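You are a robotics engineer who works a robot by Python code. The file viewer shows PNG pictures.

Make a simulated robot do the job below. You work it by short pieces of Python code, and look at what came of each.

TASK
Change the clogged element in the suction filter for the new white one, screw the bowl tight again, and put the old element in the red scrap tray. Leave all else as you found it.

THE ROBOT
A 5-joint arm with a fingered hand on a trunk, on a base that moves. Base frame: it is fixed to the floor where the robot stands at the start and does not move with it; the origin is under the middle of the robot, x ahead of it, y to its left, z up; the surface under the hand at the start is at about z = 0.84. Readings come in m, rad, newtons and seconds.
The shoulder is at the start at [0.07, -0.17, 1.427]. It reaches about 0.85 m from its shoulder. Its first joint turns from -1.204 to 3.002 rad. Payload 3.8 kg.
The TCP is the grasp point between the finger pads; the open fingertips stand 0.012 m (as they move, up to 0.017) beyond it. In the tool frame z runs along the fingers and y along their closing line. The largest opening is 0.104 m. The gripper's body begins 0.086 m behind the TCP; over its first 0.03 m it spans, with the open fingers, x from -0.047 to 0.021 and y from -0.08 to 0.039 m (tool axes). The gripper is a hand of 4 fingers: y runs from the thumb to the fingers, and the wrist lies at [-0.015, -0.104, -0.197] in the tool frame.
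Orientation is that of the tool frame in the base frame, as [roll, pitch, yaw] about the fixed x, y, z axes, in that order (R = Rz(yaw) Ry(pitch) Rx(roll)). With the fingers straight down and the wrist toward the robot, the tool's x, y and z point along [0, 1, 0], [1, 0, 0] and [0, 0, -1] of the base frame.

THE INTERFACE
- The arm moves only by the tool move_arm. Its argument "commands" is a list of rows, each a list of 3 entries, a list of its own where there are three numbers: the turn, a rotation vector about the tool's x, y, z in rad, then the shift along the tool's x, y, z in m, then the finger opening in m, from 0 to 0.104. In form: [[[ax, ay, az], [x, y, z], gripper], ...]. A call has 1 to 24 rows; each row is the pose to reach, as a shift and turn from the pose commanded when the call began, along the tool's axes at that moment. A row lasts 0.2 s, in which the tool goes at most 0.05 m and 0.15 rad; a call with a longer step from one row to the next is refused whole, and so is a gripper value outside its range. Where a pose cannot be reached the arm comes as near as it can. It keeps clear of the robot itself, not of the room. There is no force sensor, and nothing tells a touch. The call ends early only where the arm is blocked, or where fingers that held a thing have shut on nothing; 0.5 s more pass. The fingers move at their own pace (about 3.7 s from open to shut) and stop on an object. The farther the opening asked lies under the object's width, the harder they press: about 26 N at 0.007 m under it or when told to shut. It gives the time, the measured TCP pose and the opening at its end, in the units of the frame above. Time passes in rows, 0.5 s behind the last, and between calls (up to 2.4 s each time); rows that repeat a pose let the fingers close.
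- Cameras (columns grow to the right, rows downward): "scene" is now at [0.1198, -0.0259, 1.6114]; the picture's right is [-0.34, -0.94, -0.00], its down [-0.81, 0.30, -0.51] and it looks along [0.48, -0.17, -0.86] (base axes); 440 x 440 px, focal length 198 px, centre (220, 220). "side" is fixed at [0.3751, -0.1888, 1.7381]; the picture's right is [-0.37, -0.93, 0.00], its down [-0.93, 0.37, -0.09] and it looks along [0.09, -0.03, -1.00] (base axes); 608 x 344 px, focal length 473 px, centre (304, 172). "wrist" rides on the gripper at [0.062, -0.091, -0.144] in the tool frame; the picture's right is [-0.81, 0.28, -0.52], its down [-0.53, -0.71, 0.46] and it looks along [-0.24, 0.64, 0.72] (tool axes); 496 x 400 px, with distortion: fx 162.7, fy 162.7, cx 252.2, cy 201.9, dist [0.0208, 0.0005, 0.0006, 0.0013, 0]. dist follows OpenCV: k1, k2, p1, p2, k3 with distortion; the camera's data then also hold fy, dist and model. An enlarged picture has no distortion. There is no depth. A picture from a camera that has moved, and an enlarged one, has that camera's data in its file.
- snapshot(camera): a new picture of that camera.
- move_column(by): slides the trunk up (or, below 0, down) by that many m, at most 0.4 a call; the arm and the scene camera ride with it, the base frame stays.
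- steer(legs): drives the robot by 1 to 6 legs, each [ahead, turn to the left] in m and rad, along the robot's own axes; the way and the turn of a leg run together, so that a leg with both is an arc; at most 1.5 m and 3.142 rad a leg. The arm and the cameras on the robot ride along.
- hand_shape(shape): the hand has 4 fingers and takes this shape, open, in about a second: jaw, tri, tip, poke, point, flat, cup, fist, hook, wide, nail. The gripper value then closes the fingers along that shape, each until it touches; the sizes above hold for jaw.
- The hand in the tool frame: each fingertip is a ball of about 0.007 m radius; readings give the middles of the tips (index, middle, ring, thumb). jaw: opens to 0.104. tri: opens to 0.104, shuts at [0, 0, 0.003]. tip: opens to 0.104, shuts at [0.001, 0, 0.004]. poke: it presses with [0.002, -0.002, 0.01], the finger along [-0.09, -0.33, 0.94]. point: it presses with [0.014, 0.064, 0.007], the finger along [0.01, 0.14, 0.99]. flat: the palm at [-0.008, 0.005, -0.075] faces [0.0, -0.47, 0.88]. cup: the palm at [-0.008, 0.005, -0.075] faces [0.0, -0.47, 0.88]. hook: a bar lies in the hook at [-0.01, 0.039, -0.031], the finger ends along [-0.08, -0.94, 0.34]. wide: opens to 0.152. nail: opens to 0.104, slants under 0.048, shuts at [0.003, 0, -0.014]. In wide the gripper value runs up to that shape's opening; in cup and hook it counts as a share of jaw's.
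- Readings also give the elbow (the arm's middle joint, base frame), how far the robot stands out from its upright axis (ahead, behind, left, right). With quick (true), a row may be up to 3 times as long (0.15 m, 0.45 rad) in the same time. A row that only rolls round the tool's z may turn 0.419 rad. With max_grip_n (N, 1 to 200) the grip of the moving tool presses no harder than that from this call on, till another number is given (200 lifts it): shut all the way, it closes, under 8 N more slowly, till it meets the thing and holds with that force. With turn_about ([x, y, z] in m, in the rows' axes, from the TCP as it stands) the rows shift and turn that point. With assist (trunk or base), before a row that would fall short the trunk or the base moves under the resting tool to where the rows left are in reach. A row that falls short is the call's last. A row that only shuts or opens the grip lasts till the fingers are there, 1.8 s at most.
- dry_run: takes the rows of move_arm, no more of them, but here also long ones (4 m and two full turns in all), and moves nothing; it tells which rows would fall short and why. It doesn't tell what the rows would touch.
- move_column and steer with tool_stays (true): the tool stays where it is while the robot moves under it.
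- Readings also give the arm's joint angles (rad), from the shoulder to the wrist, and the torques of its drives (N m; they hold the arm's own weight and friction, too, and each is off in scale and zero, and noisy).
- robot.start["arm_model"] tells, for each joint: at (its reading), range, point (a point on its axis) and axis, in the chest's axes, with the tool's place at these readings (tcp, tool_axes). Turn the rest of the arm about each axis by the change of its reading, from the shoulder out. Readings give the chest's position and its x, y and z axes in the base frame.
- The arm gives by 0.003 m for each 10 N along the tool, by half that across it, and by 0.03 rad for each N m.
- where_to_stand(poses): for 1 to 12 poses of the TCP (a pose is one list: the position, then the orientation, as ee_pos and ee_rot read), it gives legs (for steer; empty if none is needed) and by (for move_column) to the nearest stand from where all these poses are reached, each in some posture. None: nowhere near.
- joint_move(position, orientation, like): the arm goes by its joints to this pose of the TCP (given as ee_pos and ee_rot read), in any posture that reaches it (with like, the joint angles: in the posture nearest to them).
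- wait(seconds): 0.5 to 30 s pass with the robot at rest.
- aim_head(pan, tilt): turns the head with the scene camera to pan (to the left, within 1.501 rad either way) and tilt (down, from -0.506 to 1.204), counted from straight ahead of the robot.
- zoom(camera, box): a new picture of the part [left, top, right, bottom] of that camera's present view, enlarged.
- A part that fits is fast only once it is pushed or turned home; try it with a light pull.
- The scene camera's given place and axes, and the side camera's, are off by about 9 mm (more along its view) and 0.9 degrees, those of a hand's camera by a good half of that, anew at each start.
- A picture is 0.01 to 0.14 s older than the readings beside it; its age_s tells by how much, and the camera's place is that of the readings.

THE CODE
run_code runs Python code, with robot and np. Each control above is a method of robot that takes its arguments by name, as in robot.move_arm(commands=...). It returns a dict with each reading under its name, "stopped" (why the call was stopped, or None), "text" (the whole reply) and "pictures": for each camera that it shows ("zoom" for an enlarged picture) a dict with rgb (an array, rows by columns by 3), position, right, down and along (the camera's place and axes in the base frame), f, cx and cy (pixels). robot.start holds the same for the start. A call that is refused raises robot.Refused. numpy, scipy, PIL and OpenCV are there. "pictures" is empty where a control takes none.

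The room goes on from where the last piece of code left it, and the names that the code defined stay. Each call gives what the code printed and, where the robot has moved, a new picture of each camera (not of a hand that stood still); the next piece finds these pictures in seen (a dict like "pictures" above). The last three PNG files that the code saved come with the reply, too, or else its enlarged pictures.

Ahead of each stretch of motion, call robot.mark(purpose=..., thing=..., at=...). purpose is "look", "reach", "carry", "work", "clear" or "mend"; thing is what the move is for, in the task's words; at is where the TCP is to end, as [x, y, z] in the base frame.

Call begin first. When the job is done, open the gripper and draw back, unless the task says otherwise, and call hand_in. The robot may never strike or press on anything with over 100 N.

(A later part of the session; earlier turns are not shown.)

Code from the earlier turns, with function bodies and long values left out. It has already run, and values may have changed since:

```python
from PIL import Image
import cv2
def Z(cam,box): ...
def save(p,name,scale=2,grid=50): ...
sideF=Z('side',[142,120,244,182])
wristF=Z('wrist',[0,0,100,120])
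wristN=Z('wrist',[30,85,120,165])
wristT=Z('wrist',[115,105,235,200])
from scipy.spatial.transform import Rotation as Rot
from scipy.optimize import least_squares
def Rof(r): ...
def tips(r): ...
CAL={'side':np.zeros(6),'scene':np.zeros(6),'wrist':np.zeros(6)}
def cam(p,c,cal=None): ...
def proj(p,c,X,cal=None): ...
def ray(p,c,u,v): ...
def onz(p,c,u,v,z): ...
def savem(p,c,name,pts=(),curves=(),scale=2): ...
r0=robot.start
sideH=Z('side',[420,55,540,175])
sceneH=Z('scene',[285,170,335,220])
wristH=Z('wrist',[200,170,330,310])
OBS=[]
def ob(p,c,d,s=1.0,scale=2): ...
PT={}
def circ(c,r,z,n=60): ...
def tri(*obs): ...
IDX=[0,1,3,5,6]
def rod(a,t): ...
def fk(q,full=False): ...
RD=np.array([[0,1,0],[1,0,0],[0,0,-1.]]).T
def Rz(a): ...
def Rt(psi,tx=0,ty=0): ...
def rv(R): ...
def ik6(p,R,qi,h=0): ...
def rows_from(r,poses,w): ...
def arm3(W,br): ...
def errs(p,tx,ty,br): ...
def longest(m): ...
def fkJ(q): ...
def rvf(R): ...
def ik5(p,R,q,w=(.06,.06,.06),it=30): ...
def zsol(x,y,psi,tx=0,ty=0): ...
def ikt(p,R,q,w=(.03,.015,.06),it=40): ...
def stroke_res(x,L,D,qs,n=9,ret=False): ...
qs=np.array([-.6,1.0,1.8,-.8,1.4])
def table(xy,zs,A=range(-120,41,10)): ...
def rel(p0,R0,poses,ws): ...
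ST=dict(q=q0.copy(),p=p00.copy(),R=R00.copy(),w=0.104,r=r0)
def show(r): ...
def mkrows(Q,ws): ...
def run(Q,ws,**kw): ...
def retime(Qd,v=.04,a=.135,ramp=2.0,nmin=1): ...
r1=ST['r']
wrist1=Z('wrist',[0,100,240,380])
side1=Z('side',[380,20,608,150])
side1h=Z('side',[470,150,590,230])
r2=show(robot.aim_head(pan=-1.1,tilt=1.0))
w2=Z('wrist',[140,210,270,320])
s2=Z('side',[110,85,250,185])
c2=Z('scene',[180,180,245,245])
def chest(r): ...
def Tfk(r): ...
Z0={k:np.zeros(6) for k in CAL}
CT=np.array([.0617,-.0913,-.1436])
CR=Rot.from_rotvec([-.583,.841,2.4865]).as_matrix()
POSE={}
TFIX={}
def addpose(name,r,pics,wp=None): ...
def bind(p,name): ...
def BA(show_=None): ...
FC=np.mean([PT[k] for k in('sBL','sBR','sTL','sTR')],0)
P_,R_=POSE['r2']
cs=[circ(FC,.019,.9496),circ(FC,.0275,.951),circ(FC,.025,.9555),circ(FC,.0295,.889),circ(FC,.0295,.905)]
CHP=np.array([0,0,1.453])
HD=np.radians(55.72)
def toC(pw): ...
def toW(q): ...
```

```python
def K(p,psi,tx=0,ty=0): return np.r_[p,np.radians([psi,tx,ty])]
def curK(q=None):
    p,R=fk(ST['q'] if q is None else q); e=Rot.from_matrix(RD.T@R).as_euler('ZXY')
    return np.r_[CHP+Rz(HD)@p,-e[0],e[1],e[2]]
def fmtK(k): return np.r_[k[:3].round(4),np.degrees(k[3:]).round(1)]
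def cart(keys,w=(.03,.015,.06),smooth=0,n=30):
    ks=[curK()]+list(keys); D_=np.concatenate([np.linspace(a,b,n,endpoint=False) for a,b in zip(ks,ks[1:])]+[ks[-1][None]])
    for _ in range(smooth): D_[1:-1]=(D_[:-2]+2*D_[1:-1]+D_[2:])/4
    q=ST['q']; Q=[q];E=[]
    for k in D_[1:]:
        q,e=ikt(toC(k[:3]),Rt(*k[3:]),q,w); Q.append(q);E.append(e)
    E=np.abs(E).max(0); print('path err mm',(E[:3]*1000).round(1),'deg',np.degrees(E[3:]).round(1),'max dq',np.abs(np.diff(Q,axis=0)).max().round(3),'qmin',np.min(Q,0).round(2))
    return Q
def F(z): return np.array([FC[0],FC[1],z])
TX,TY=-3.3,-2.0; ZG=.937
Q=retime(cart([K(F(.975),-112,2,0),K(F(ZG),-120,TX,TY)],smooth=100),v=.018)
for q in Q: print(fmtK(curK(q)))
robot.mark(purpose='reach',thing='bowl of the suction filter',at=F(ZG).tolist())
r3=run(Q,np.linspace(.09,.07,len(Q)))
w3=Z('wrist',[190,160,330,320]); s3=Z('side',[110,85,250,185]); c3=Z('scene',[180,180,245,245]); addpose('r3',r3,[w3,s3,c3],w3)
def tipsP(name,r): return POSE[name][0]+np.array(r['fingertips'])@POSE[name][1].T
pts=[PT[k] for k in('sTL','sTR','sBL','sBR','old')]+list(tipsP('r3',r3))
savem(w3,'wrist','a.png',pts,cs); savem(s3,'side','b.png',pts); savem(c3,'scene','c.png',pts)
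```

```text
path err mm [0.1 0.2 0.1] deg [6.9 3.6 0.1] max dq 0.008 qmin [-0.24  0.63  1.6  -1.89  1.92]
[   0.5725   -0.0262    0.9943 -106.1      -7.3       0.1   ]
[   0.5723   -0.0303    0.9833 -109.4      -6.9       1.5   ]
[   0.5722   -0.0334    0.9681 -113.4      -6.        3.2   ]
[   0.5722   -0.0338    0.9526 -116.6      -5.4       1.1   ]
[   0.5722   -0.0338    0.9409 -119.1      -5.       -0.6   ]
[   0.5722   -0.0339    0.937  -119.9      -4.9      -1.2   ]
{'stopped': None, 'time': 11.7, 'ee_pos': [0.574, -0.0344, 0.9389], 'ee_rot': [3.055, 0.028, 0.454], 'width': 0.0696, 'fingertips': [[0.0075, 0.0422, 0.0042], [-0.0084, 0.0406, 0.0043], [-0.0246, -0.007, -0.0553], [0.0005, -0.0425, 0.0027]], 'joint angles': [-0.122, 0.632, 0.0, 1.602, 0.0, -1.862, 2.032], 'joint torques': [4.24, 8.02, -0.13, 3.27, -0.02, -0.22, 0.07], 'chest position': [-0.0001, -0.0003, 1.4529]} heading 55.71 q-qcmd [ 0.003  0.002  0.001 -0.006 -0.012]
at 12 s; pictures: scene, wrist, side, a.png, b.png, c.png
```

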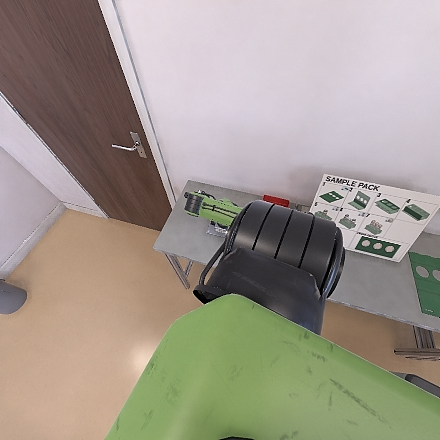

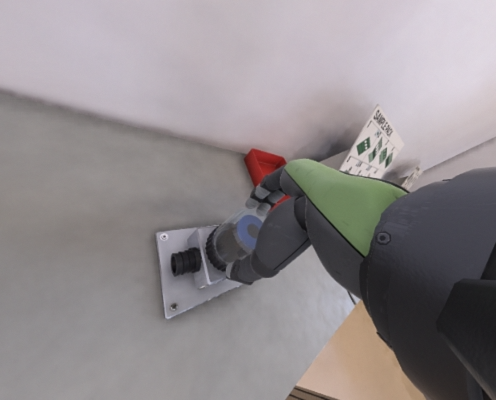

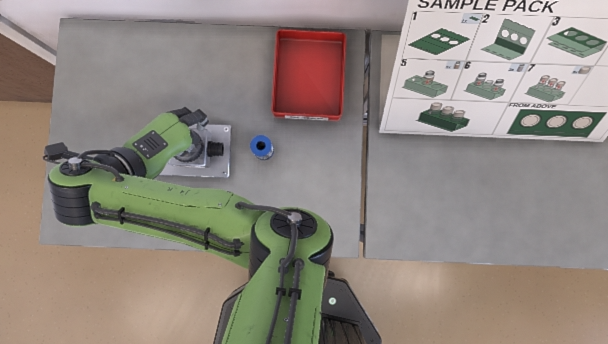

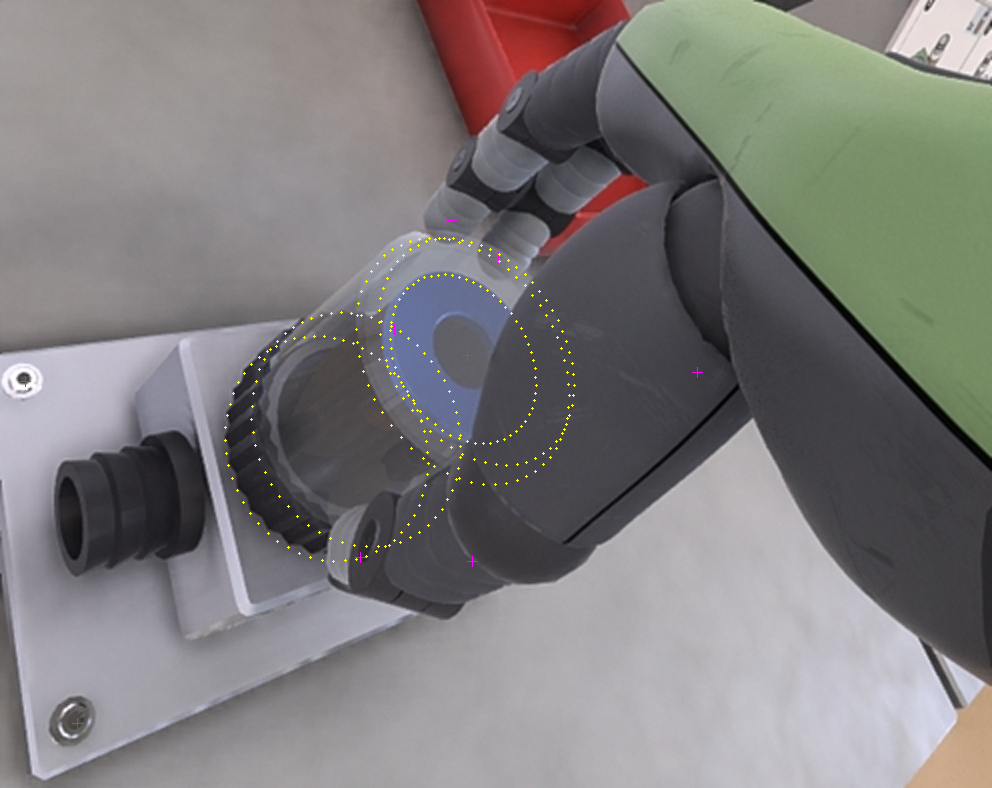

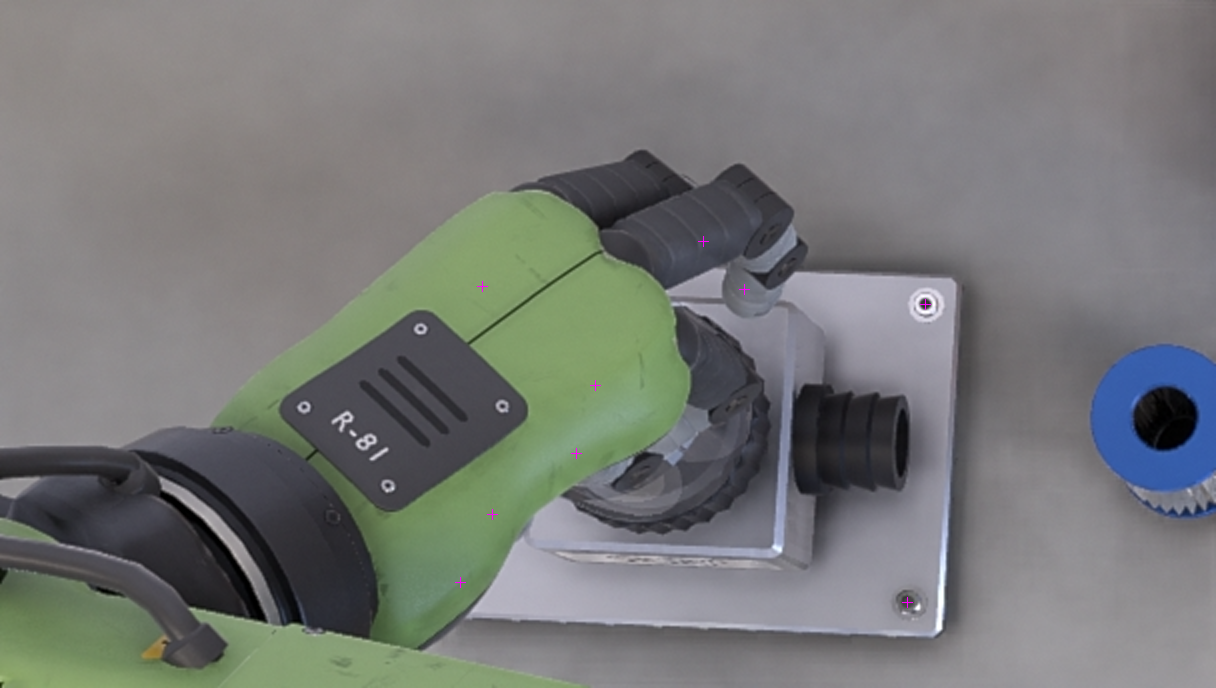

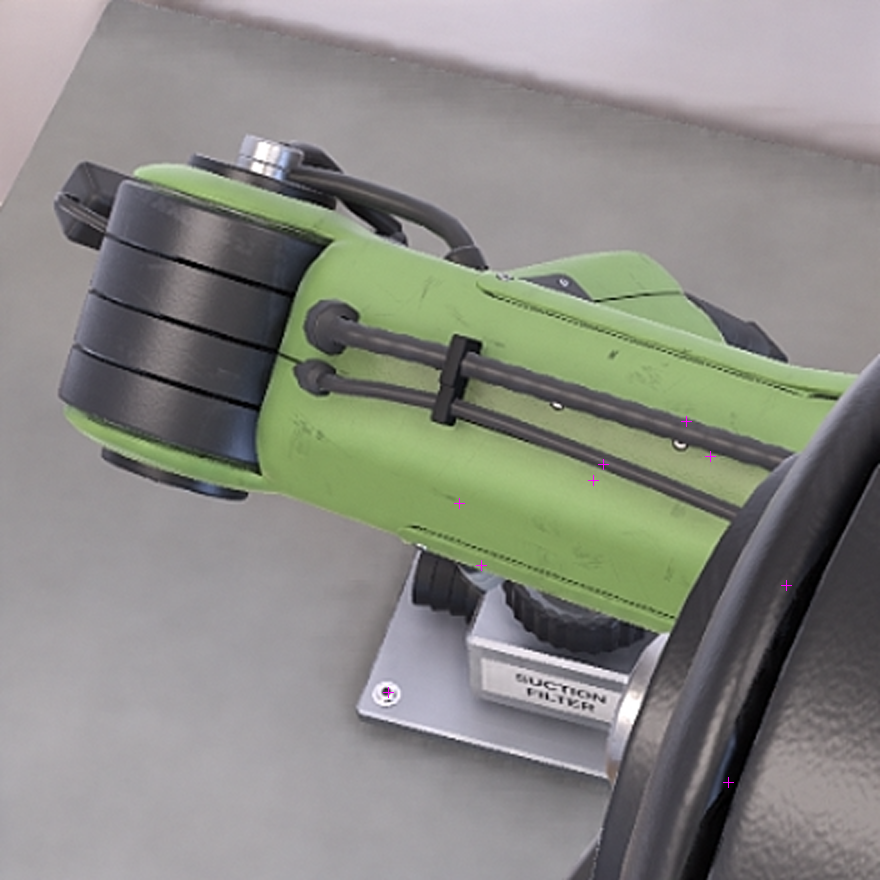

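```python
ob(w3,'wrist',dict(sTL=(23,378),sBL=(73,719))); ob(s3,'side',dict(TA=(420,329),TB=(502,406),TC=(304,407),TD=(388,486)))
r4=run([ST['q']],0.042)
def look(name,r,box=[150,150,330,330],curves=None,side=[110,85,250,185],scene=[180,180,245,245]):
    w=Z('wrist',box); s=Z('side',side); c=Z('scene',scene); addpose(name,r,[w,s,c],w)
    pts=[PT[k] for k in('sTL','sTR','sBL','sBR')]
    savem(w,'wrist','a.png',pts,curves or []); savem(s,'side','b.png'); savem(c,'scene','c.png')
    print(name,'pose',POSE[name][0].round(4),'K(meas)',fmtK(curK(np.array(r['joint angles'])[IDX])),'K(cmd)',fmtK(curK()))
    return w,s,c
w4,s4,c4=look('r4',r4); print(tipsP('r4',r4)-F(0), np.linalg.norm((tipsP('r4',r4)-F(0))[:,:2],axis=1))
```

```text
{'stopped': None, 'time': 13.0, 'ee_pos': [0.5717, -0.0333, 0.9383], 'ee_rot': [3.056, 0.024, 0.454], 'width': 0.0447, 'fingertips': [[0.0091, 0.0308, 0.004], [-0.0096, 0.0312, 0.003], [-0.0249, -0.0072, -0.062], [0.0014, -0.033, 0.003]], 'joint angles': [-0.12, 0.63, 0.0, 1.602, 0.0, -1.861, 2.033], 'joint torques': [5.02, 7.71, -0.22, 2.67, -0.08, -0.27, 0.0], 'chest position': [-0.0005, -0.0001, 1.4529]} heading 55.71 q-qcmd [ 0.005  0.     0.001 -0.005 -0.011]
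r4 pose [ 0.5726 -0.0331  0.9387] K(meas) [   0.5726   -0.0324    0.9385 -119.6      -4.8      -1.5   ] K(cmd) [   0.5722   -0.0339    0.937  -119.9      -4.9      -1.2   ]
[[ 0.0221184  -0.02313973  0.93710575]
 [ 0.00548078 -0.03161069  0.93861658]
 [-0.02605296  0.00172365  1.00048818]
 [-0.01282571  0.0306352   0.93287537]] [0.03201048 0.03208231 0.02610992 0.03321166]
at 13 s; pictures: scene, wrist, side, a.png, b.png, c.png
```

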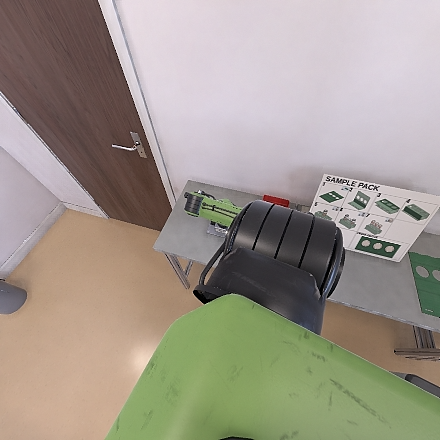

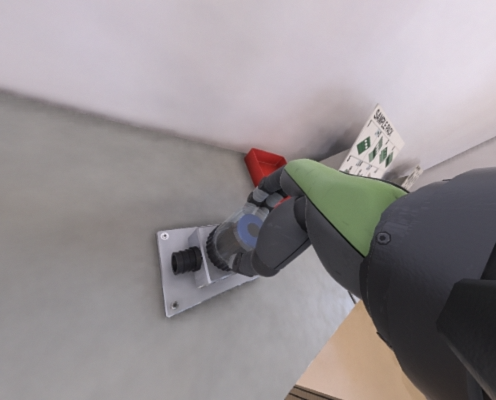

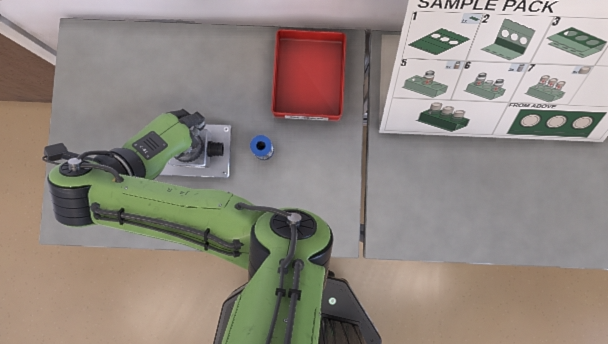

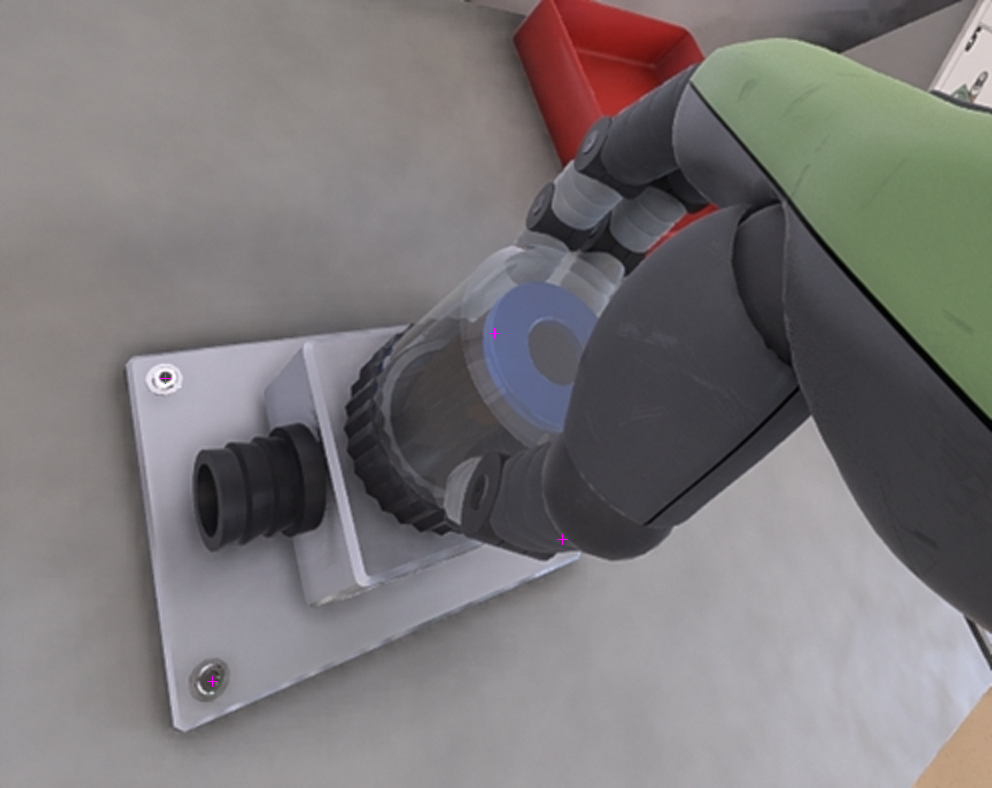

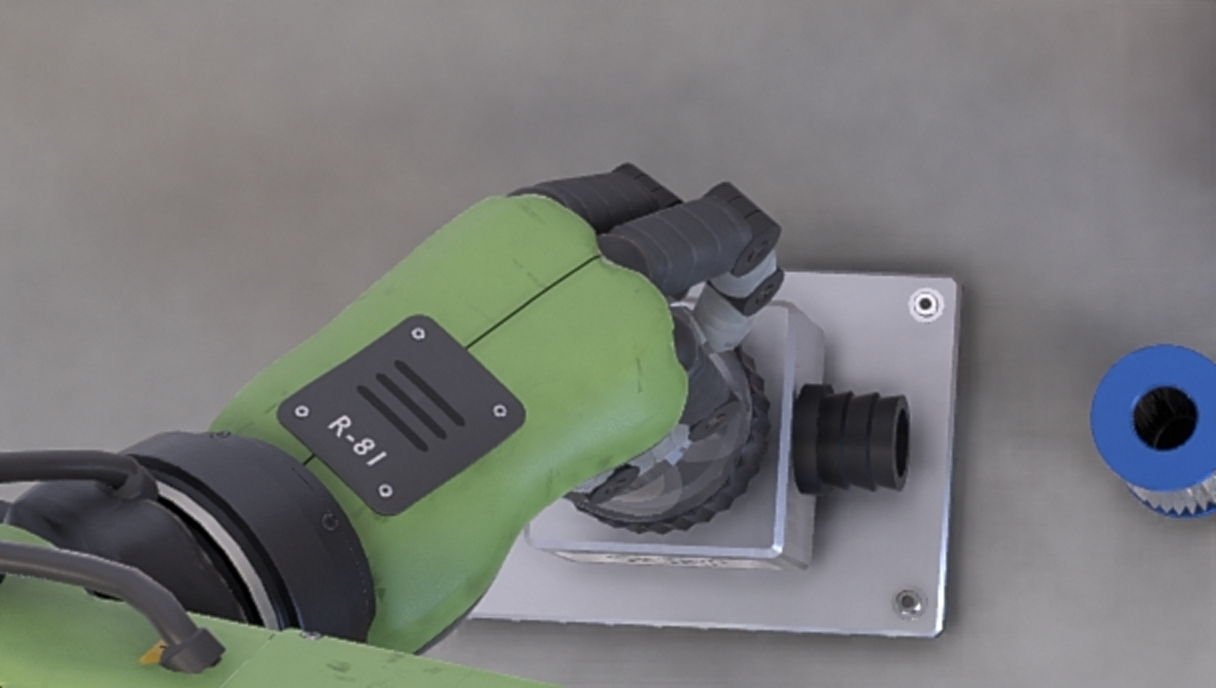

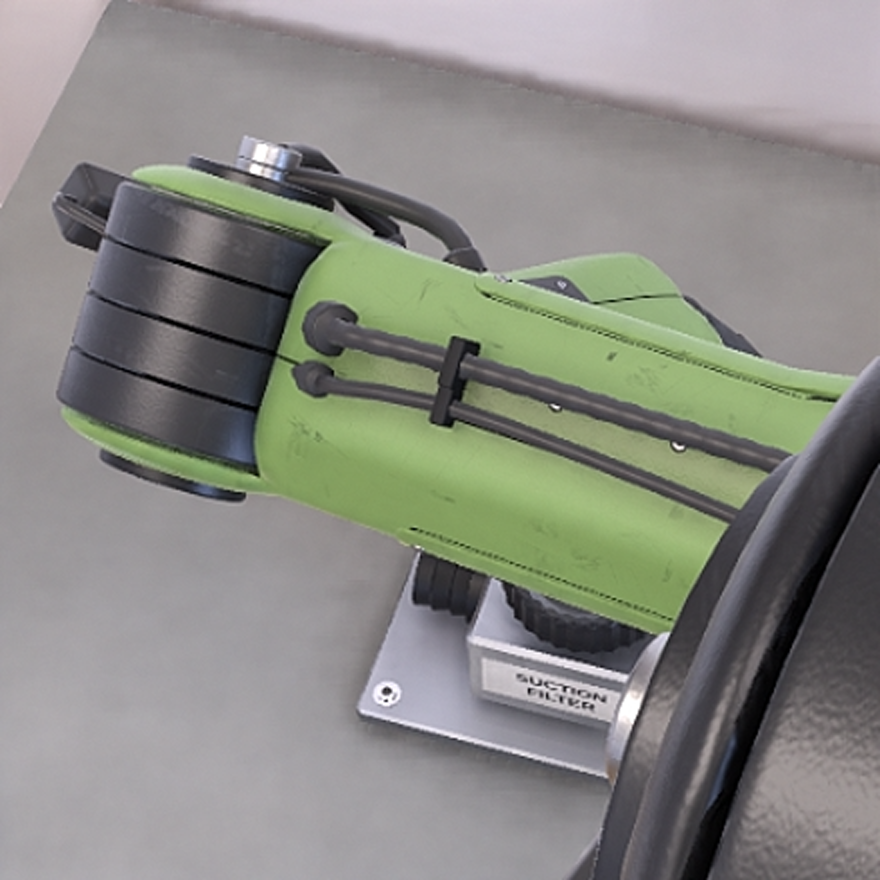

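```python
WG=0.030
robot.mark(purpose='work',thing='unscrew the bowl',at=F(ZG+.001).tolist())
Q=retime(cart([K(F(ZG+.001),0,TX,TY)],n=120),a=.125,ramp=3)
r5=run([ST['q']]+Q,WG)
w5,s5,c5=look('r5',r5,box=[170,190,290,320],curves=[circ(FC,.0293,.889),circ(FC,.0293,.905)]); print(np.linalg.norm((tipsP('r5',r5)-F(0))[:,:2],axis=1))
```

```text
path err mm [0.1 0.  0.1] deg [1.6 0.6 0. ] max dq 0.02 qmin [-0.85  0.63  1.6  -1.86  1.16]
{'stopped': None, 'time': 17.5, 'ee_pos': [0.5715, -0.0324, 0.9399], 'ee_rot': [3.078, 0.041, 2.55], 'width': 0.0429, 'fingertips': [[0.0081, 0.0306, 0.0037], [-0.009, 0.0296, 0.0028], [-0.026, -0.0041, -0.0656], [0.0006, -0.0336, 0.003]], 'joint angles': [-0.85, 1.192, 0.0, 1.623, 0.0, -0.084, 1.161], 'joint torques': [0.61, 7.51, 0.11, 1.23, -0.02, 0.29, -0.02], 'chest position': [-0.0001, 0.0014, 1.4532]} heading 55.72 q-qcmd [-0.004  0.01   0.004  0.003  0.005]
r5 pose [ 0.5719 -0.0316  0.94  ] K(meas) [ 0.5722 -0.0324  0.9398  0.4    -3.6    -2.4   ] K(cmd) [ 0.5722 -0.0339  0.938  -0.     -3.7    -2.5   ]
[0.03387448 0.03230682 0.02265738 0.03168705]
at 17 s; pictures: scene, wrist, side, a.png, b.png, c.png
```

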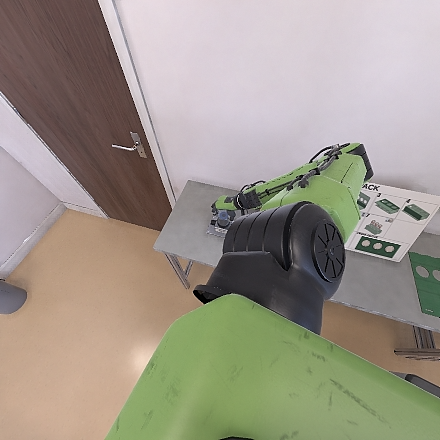

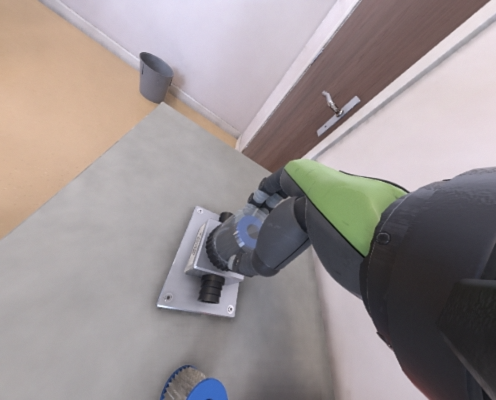

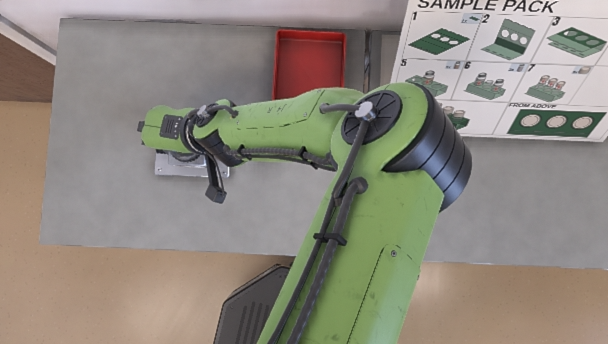

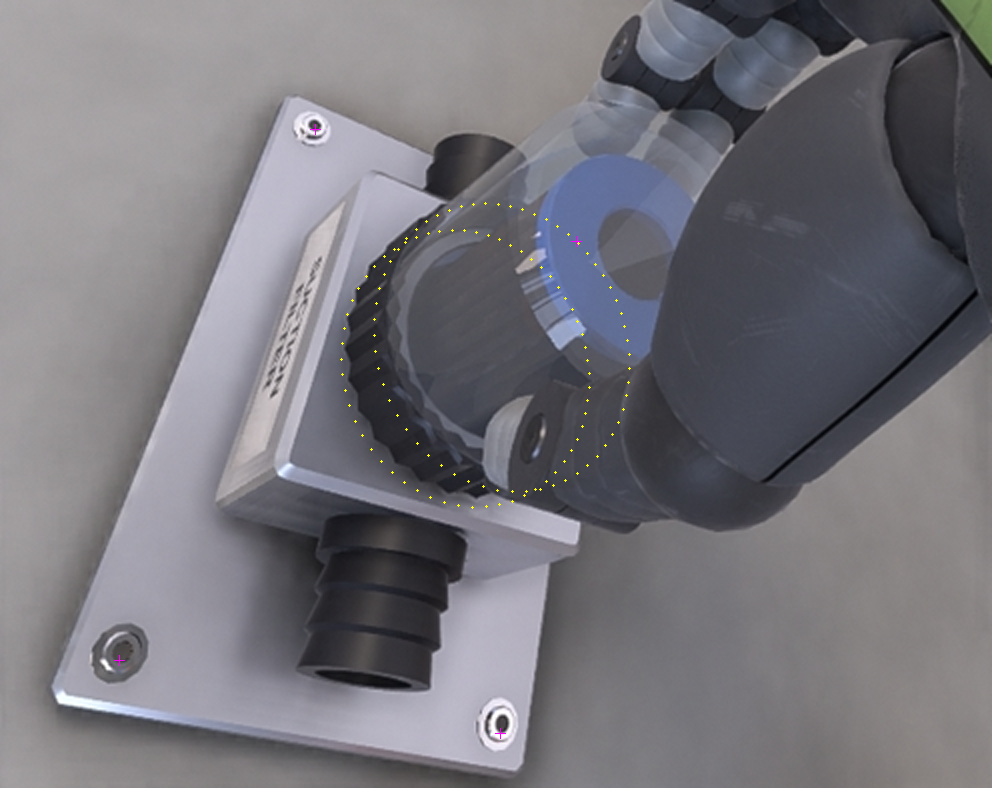

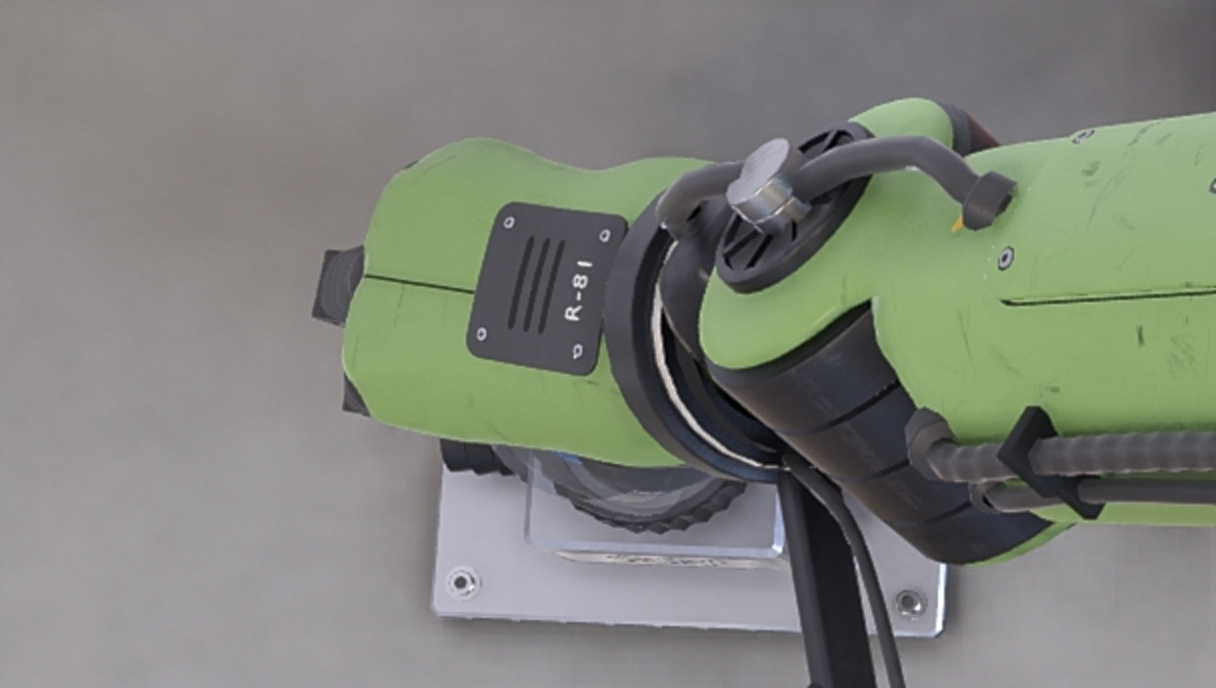

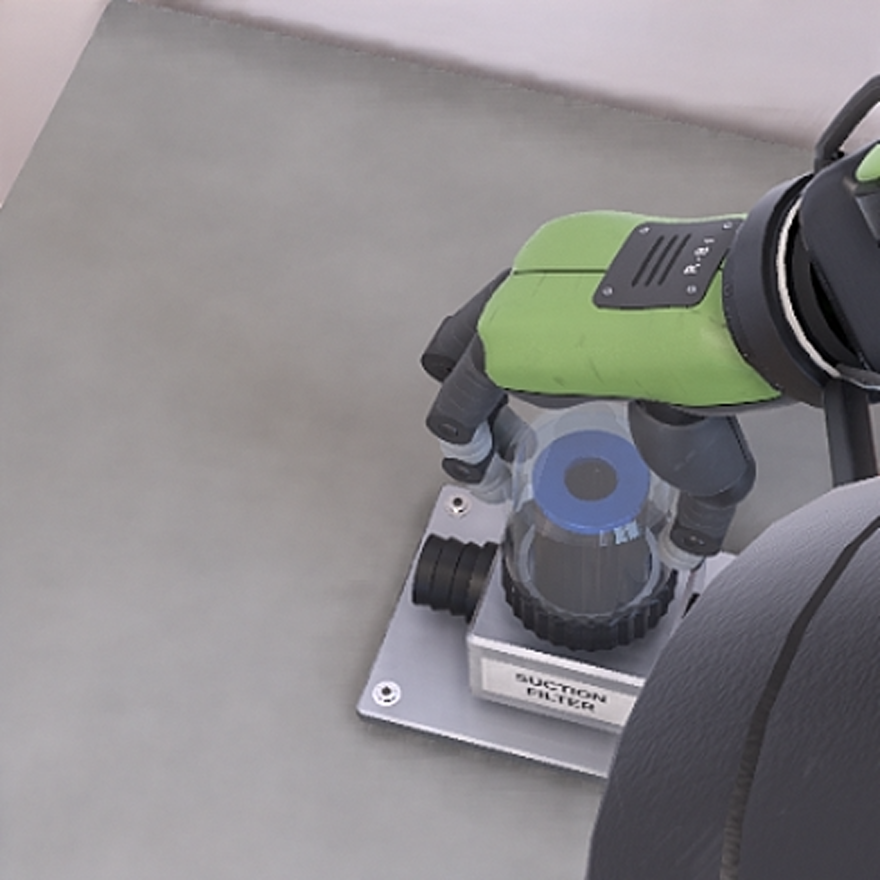

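```python
def cmp(pics,box,name,sc=6):
    ims=[cv2.resize(np.ascontiguousarray(p['rgb'][box[1]:box[3],box[0]:box[2]]),None,fx=sc,fy=sc,interpolation=cv2.INTER_CUBIC) for p in pics]
    im=np.concatenate(ims,1); im=(255*(im/255.)**.65).astype(np.uint8); Image.fromarray(im).save(name)
cmp([c2,c5],[240,260,345,345],'a.png'); cmp([s2,s5],[270,215,385,285],'b.png')
def edge(p,cols,rows):
    g=p['rgb'].astype(float).mean(2)[rows[0]:rows[1],cols[0]:cols[1]].mean(1); d=np.diff(g); i=np.argmax(d); a=slice(max(0,i-2),i+3); ww=np.clip(d[a],0,None); return rows[0]+(np.arange(len(d))[a]*ww).sum()/ww.sum()
print([edge(p,(284,300),(316,331)) for p in (c2,c3,c4,c5)], np.diff(proj(c5,'scene',np.array([F(.889),F(.890)])),axis=0))
print([edge(p,(315,345),(258,271)) for p in (s2,s3,s4,s5)], np.diff(proj(s5,'side',np.array([F(.889),F(.890)])),axis=0))
ob(w4,'wrist',dict(sTL=(165,377),sBL=(211,679))); ob(w5,'wrist',dict(sBL=(314,125),sBR=(122,650),sTR=(501,723)))
ob(s5,'side',dict(TA=(481,334),TB=(509,222),TC=(578,351),TD=(604,235))); ob(c5,'scene',dict(TA=(607,291),TB=(644,230),TC=(691,289),TD=(727,225),sTL=(457,501),sBL=(386,691),old=(590,478)))
BA(['new','old']); print(np.mean([PT[k] for k in('sBL','sBR','sTL','sTR')],0))
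```

```text
[np.float64(328.98664122137404), np.float64(328.9830028328612), np.float64(328.910447761194), np.float64(328.8922734026746)] [[ 0.01304752 -0.78145221]]
[np.float64(264.98950991640714), np.float64(265.02380483966164), np.float64(265.0150194696829), np.float64(264.862812769629)] [[-0.48513453 -0.28214448]]
new [ 0.5232 -0.1576  0.9017] [0.0005 0.0005 0.0011]
old [ 0.5724 -0.0333  0.9499] [0.0005 0.0005 0.001 ]
{'side': array([-0.0006, -0.0017,  0.0085,  0.001 , -0.0076, -0.0047]), 'scene': array([-0.0052, -0.0042, -0.0224,  0.0008, -0.0071,  0.0005]), 'wrist': array([ 0.0045, -0.0035, -0.0026, -0.0066,  0.0075, -0.0044])}
{'r0': array([-0.0003, -0.0006,  0.0002, -0.0008, -0.0003, -0.0003]), 'r1': array([ 0.0001,  0.0003, -0.0003, -0.    ,  0.0001,  0.0001]), 'r2': array([ 0.0002,  0.0004,  0.0001, -0.0001,  0.    ,  0.    ]), 'r3': array([-0.0005,  0.0002, -0.0001,  0.0003,  0.0002,  0.0003]), 'r4': array([-0.    ,  0.0003, -0.0001,  0.0001,  0.    ,  0.    ]), 'r5': array([ 0.0001, -0.0005,  0.0001, -0.0001,  0.0003, -0.0003])}
rms 0.46506502487408047 [('wrist', 'Tt0', array([ 0.1, -3.4]))]
[ 0.57254682 -0.03319062  0.85059246]
at 17 s; pictures: a.png, b.png
```

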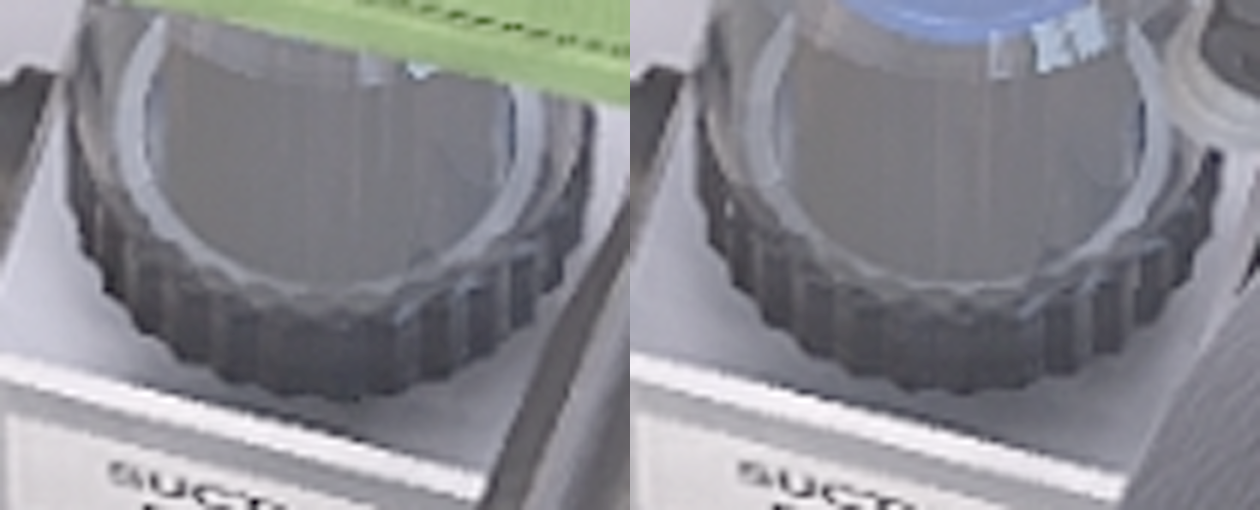

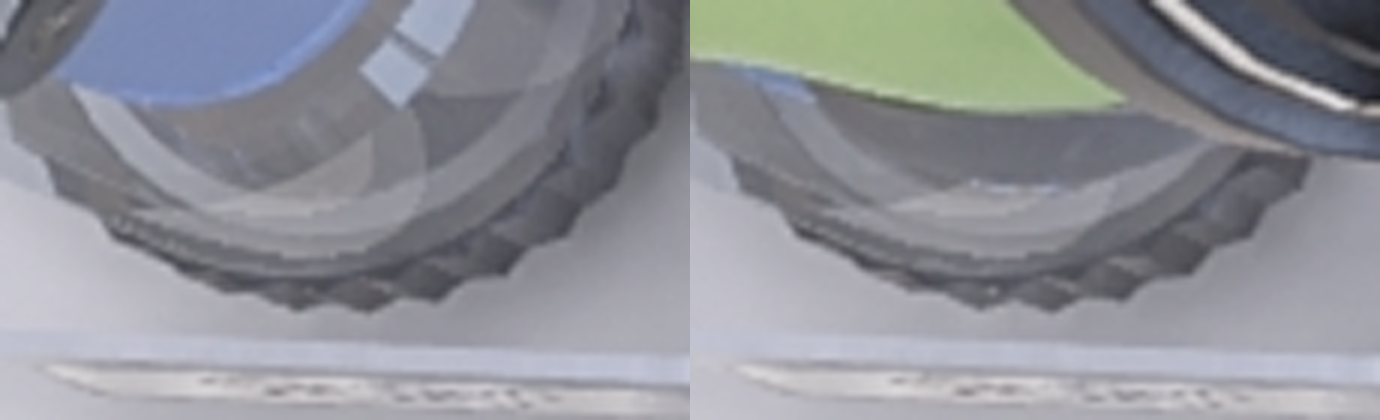

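```python
FC=np.array([.5724,-.0333,.85])
def ringz(c,ref=None):
    ref=ref or c2
    g=lambda p,b:cv2.resize(p['rgb'][b[1]:b[3],b[0]:b[2]].astype(np.float32).mean(2),None,fx=8,fy=8,interpolation=cv2.INTER_CUBIC)
    def e(p):
        a=g(p,(266,305,286,329)); lo=np.percentile(a,15); hi=np.median(a[-30:-15,-60:]); return a
    a=g(ref,(258,296,300,327)); b=g(c,(256,284,302,329)); m=cv2.matchTemplate(b,a[:-60],cv2.TM_CCOEFF_NORMED); _,mx,_,l=cv2.minMaxLoc(m)
    return round((12-l[1]/8)/.78,2),round(mx,2)
WO=0.064
def back(z,psi,ramp=2.5):
    Q=retime(cart([K(F(z),psi,TX,TY)],n=120),a=.145,ramp=ramp)
    return run([ST['q']]+Q,WO)
robot.mark(purpose='reach',thing='bowl (new grip for the next stroke)',at=F(.937).tolist())
r=back(.937,-120)
robot.mark(purpose='work',thing='unscrew the bowl',at=F(.941).tolist())
Q=retime(cart([K(F(.938),-30,TX,TY),K(F(.941),0,TX,TY)],n=60),a=.135,ramp=3)
r6=run([ST['q']]+Q,WG)
w6,s6,c6=look('r6',r6,box=[170,190,290,320],curves=[circ(FC,.0293,.889),circ(FC,.0293,.905)]); cmp([c2,c5,c6],[240,260,345,345],'b.png',4); print(ringz(c5),ringz(c6))
```

```text
path err mm [0.1 0.  0.1] deg [1.7 0.8 0. ] max dq 0.02 qmin [-0.85  0.63  1.6  -1.86  1.16]
{'stopped': None, 'time': 22.4, 'ee_pos': [0.5738, -0.0341, 0.9384], 'ee_rot': [3.056, 0.025, 0.45], 'width': 0.0635, 'fingertips': [[0.009, 0.0391, 0.004], [-0.0089, 0.0394, 0.0029], [-0.0249, -0.0069, -0.0559], [-0.0002, -0.0399, 0.0027]], 'joint angles': [-0.122, 0.63, 0.0, 1.604, 0.0, -1.864, 2.039], 'joint torques': [4.62, 7.47, -0.16, 2.89, -0.04, -0.29, 0.08], 'chest position': [0.0002, 0.0013, 1.4533]} heading 55.71 q-qcmd [ 0.001  0.001  0.004 -0.008 -0.004]
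path err mm [0.1 0.  0.1] deg [1.5 0.7 0. ] max dq 0.025 qmin [-0.86  0.63  1.6  -1.86  1.18]
{'stopped': None, 'time': 27.3, 'ee_pos': [0.5741, -0.0329, 0.9411], 'ee_rot': [3.087, 0.029, 2.547], 'width': 0.0425, 'fingertips': [[0.0098, 0.0309, 0.0037], [-0.0095, 0.03, 0.0034], [-0.0253, -0.0033, -0.0645], [0.0007, -0.0337, 0.0028]], 'joint angles': [-0.86, 1.206, 0.0, 1.62, 0.0, -0.073, 1.185], 'joint torques': [1.17, 7.47, -0.06, 1.2, -0.05, 0.45, 0.04], 'chest position': [0.0013, 0.0005, 1.4545]} heading 55.74 q-qcmd [-0.002  0.002 -0.003  0.007  0.001]
r6 pose [ 0.5735 -0.0331  0.9414] K(meas) [ 0.5721 -0.0338  0.941   0.2    -3.2    -1.8   ] K(cmd) [ 0.5724 -0.0333  0.941   0.     -3.2    -1.9   ]
(1.28, 0.96) (1.28, 0.94)
at 27 s; pictures: scene, wrist, side, a.png, c.png, b.png
```

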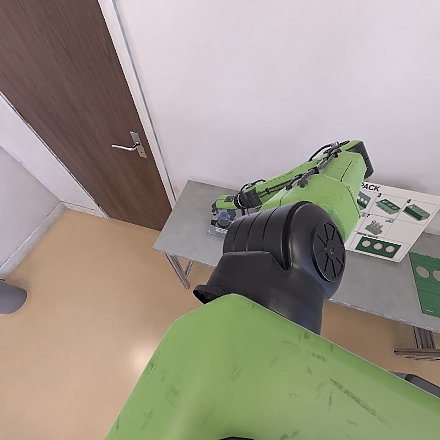

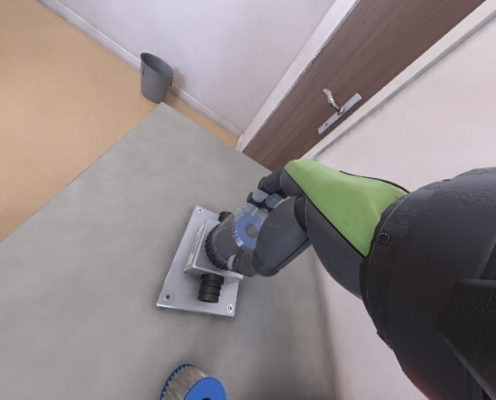

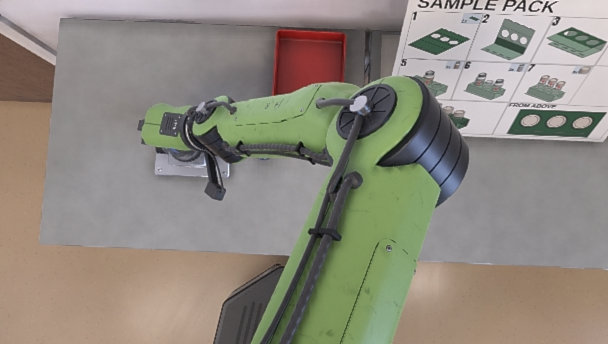

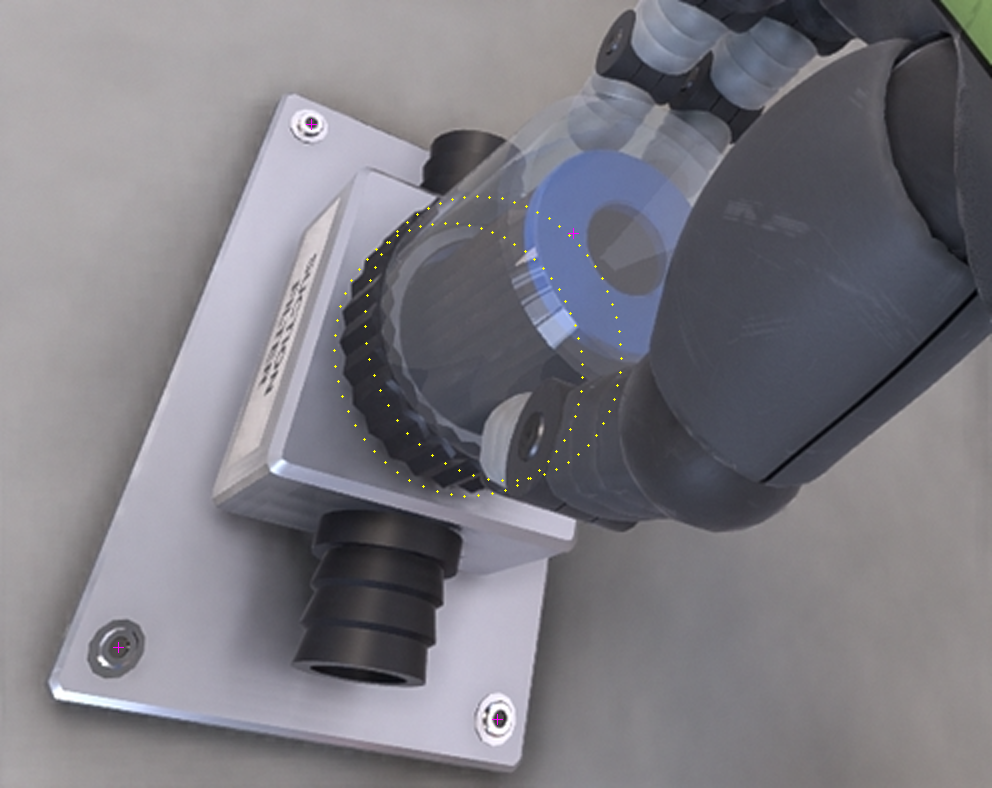

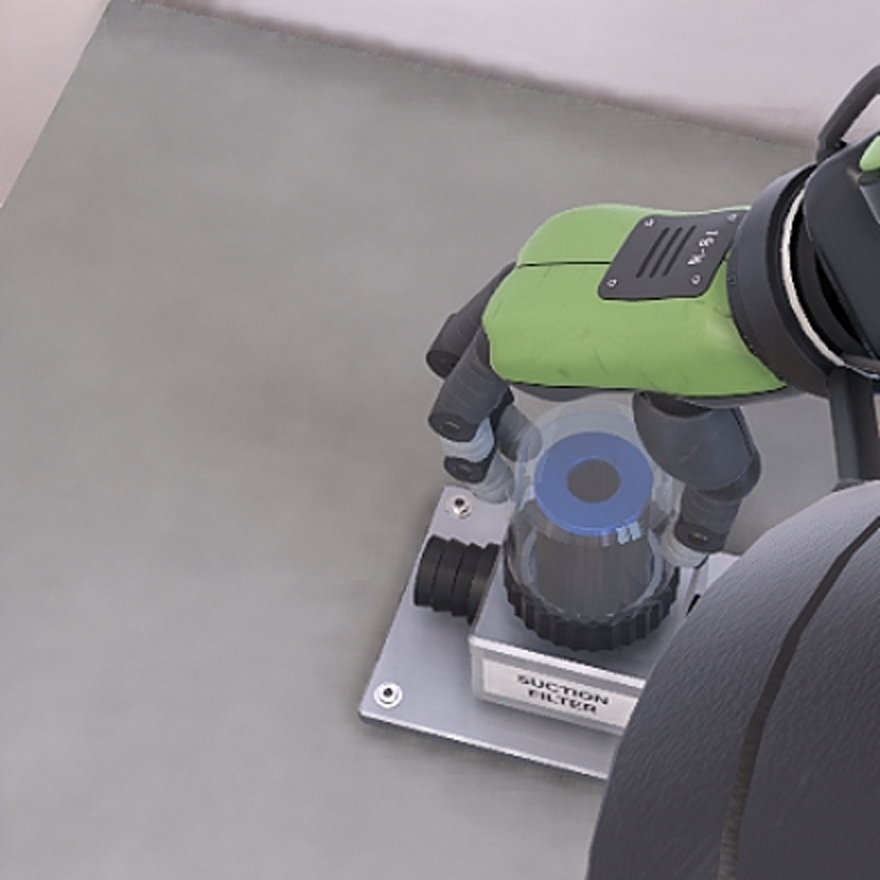

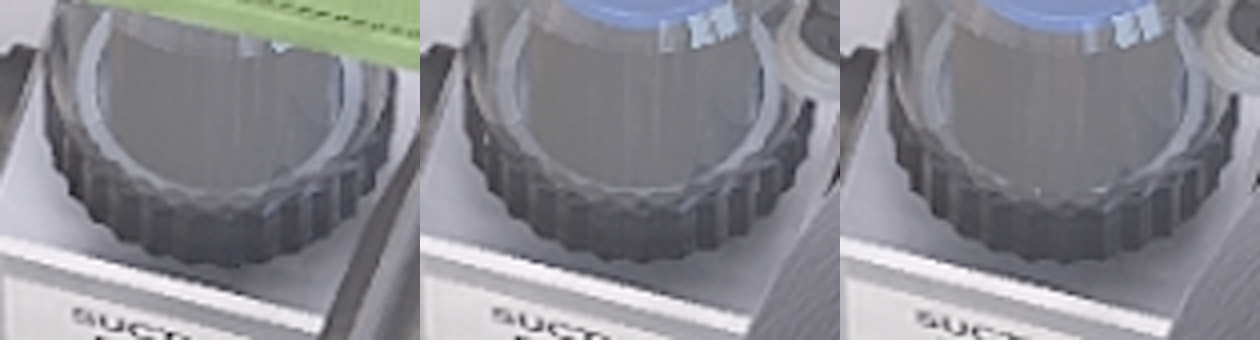

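```python
def shiftof(ref,c,b,m=(3,3,12,3)):
    g=lambda p,b:cv2.resize(p['rgb'][b[1]:b[3],b[0]:b[2]].astype(np.float32).mean(2),None,fx=8,fy=8,interpolation=cv2.INTER_CUBIC)
    mm=cv2.matchTemplate(g(c,(b[0]-m[0],b[1]-m[2],b[2]+m[1],b[3]+m[3])),g(ref,b),cv2.TM_CCOEFF_NORMED); _,mx,_,l=cv2.minMaxLoc(mm)
    return np.array([l[0]/8-m[0],l[1]/8-m[2]]),mx
def ringz(c):
    a,m1=shiftof(c2,c,(258,296,300,320)); b,m2=shiftof(c2,c,(232,325,305,362),(3,3,3,3))
    return ((b-a)[1]/.78).round(2),(a-b)[0],round(m1,2),round(m2,2)
print(ringz(c5),ringz(c6))
def unscrew(z,name):
    robot.mark(purpose='reach',thing='bowl (new grip for the next stroke)',at=F(z).tolist())
    r=back(z,-120)
    robot.mark(purpose='work',thing='unscrew the bowl',at=F(z+.005).tolist())
    Q=retime(cart([K(F(z+.001),-30,TX,TY),K(F(z+.005),0,TX,TY)],n=60),a=.135,ramp=3)
    r=run([ST['q']]+Q,WG)
    w,s,c=look(name,r,box=[170,190,290,320],curves=[circ(FC,.0293,.889),circ(FC,.0293,.905)]); print('ring rise mm',ringz(c))
    return r,w,s,c
r7,w7,s7,c7=unscrew(.937,'r7'); cmp([c2,c6,c7],[240,260,345,345],'b.png',4)
```

```text
(np.float64(1.12), np.float64(-0.25), 0.96, 0.98) (np.float64(2.24), np.float64(-0.5), 0.95, 0.97)
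path err mm [0.1 0.  0.1] deg [1.6 0.8 0. ] max dq 0.02 qmin [-0.86  0.63  1.6  -1.86  1.18]
{'stopped': None, 'time': 32.2, 'ee_pos': [0.5735, -0.0342, 0.9389], 'ee_rot': [3.056, 0.024, 0.454], 'width': 0.0655, 'fingertips': [[0.009, 0.0396, 0.0036], [-0.0084, 0.0391, 0.0041], [-0.0254, -0.0068, -0.055], [-0.0006, -0.0396, 0.0027]], 'joint angles': [-0.124, 0.632, 0.0, 1.604, 0.0, -1.862, 2.039], 'joint torques': [5.18, 7.45, -0.03, 3.0, -0.01, -0.27, 0.06], 'chest position': [-0.0004, -0.0008, 1.4534]} heading 55.71 q-qcmd [-0.001  0.003  0.004 -0.006 -0.004]
path err mm [0.1 0.  0.1] deg [1.5 0.8 0. ] max dq 0.025 qmin [-0.86  0.63  1.6  -1.86  1.2 ]
{'stopped': None, 'time': 37.0, 'ee_pos': [0.572, -0.0323, 0.9402], 'ee_rot': [3.087, 0.033, 2.548], 'width': 0.0413, 'fingertips': [[0.01, 0.0293, 0.0044], [-0.0078, 0.0312, 0.0033], [-0.0246, -0.0039, -0.0665], [-0.0006, -0.0338, 0.0026]], 'joint angles': [-0.862, 1.21, 0.0, 1.627, 0.0, -0.08, 1.185], 'joint torques': [-1.16, 8.19, -0.04, 0.89, -0.02, 0.19, 0.03], 'chest position': [0.0024, -0.0005, 1.4536]} heading 55.73 q-qcmd [ 0.001 -0.003  0.004 -0.003 -0.01 ]
r7 pose [ 0.5723 -0.0323  0.9411] K(meas) [ 0.5714 -0.0326  0.9417  0.4    -3.1    -1.9   ] K(cmd) [ 0.5724 -0.0333  0.942   0.     -3.1    -1.7   ]
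ring rise mm (np.float64(3.37), np.float64(-0.25), 0.92, 0.98)
at 37 s; pictures: scene, wrist, side, a.png, c.png, b.png
```

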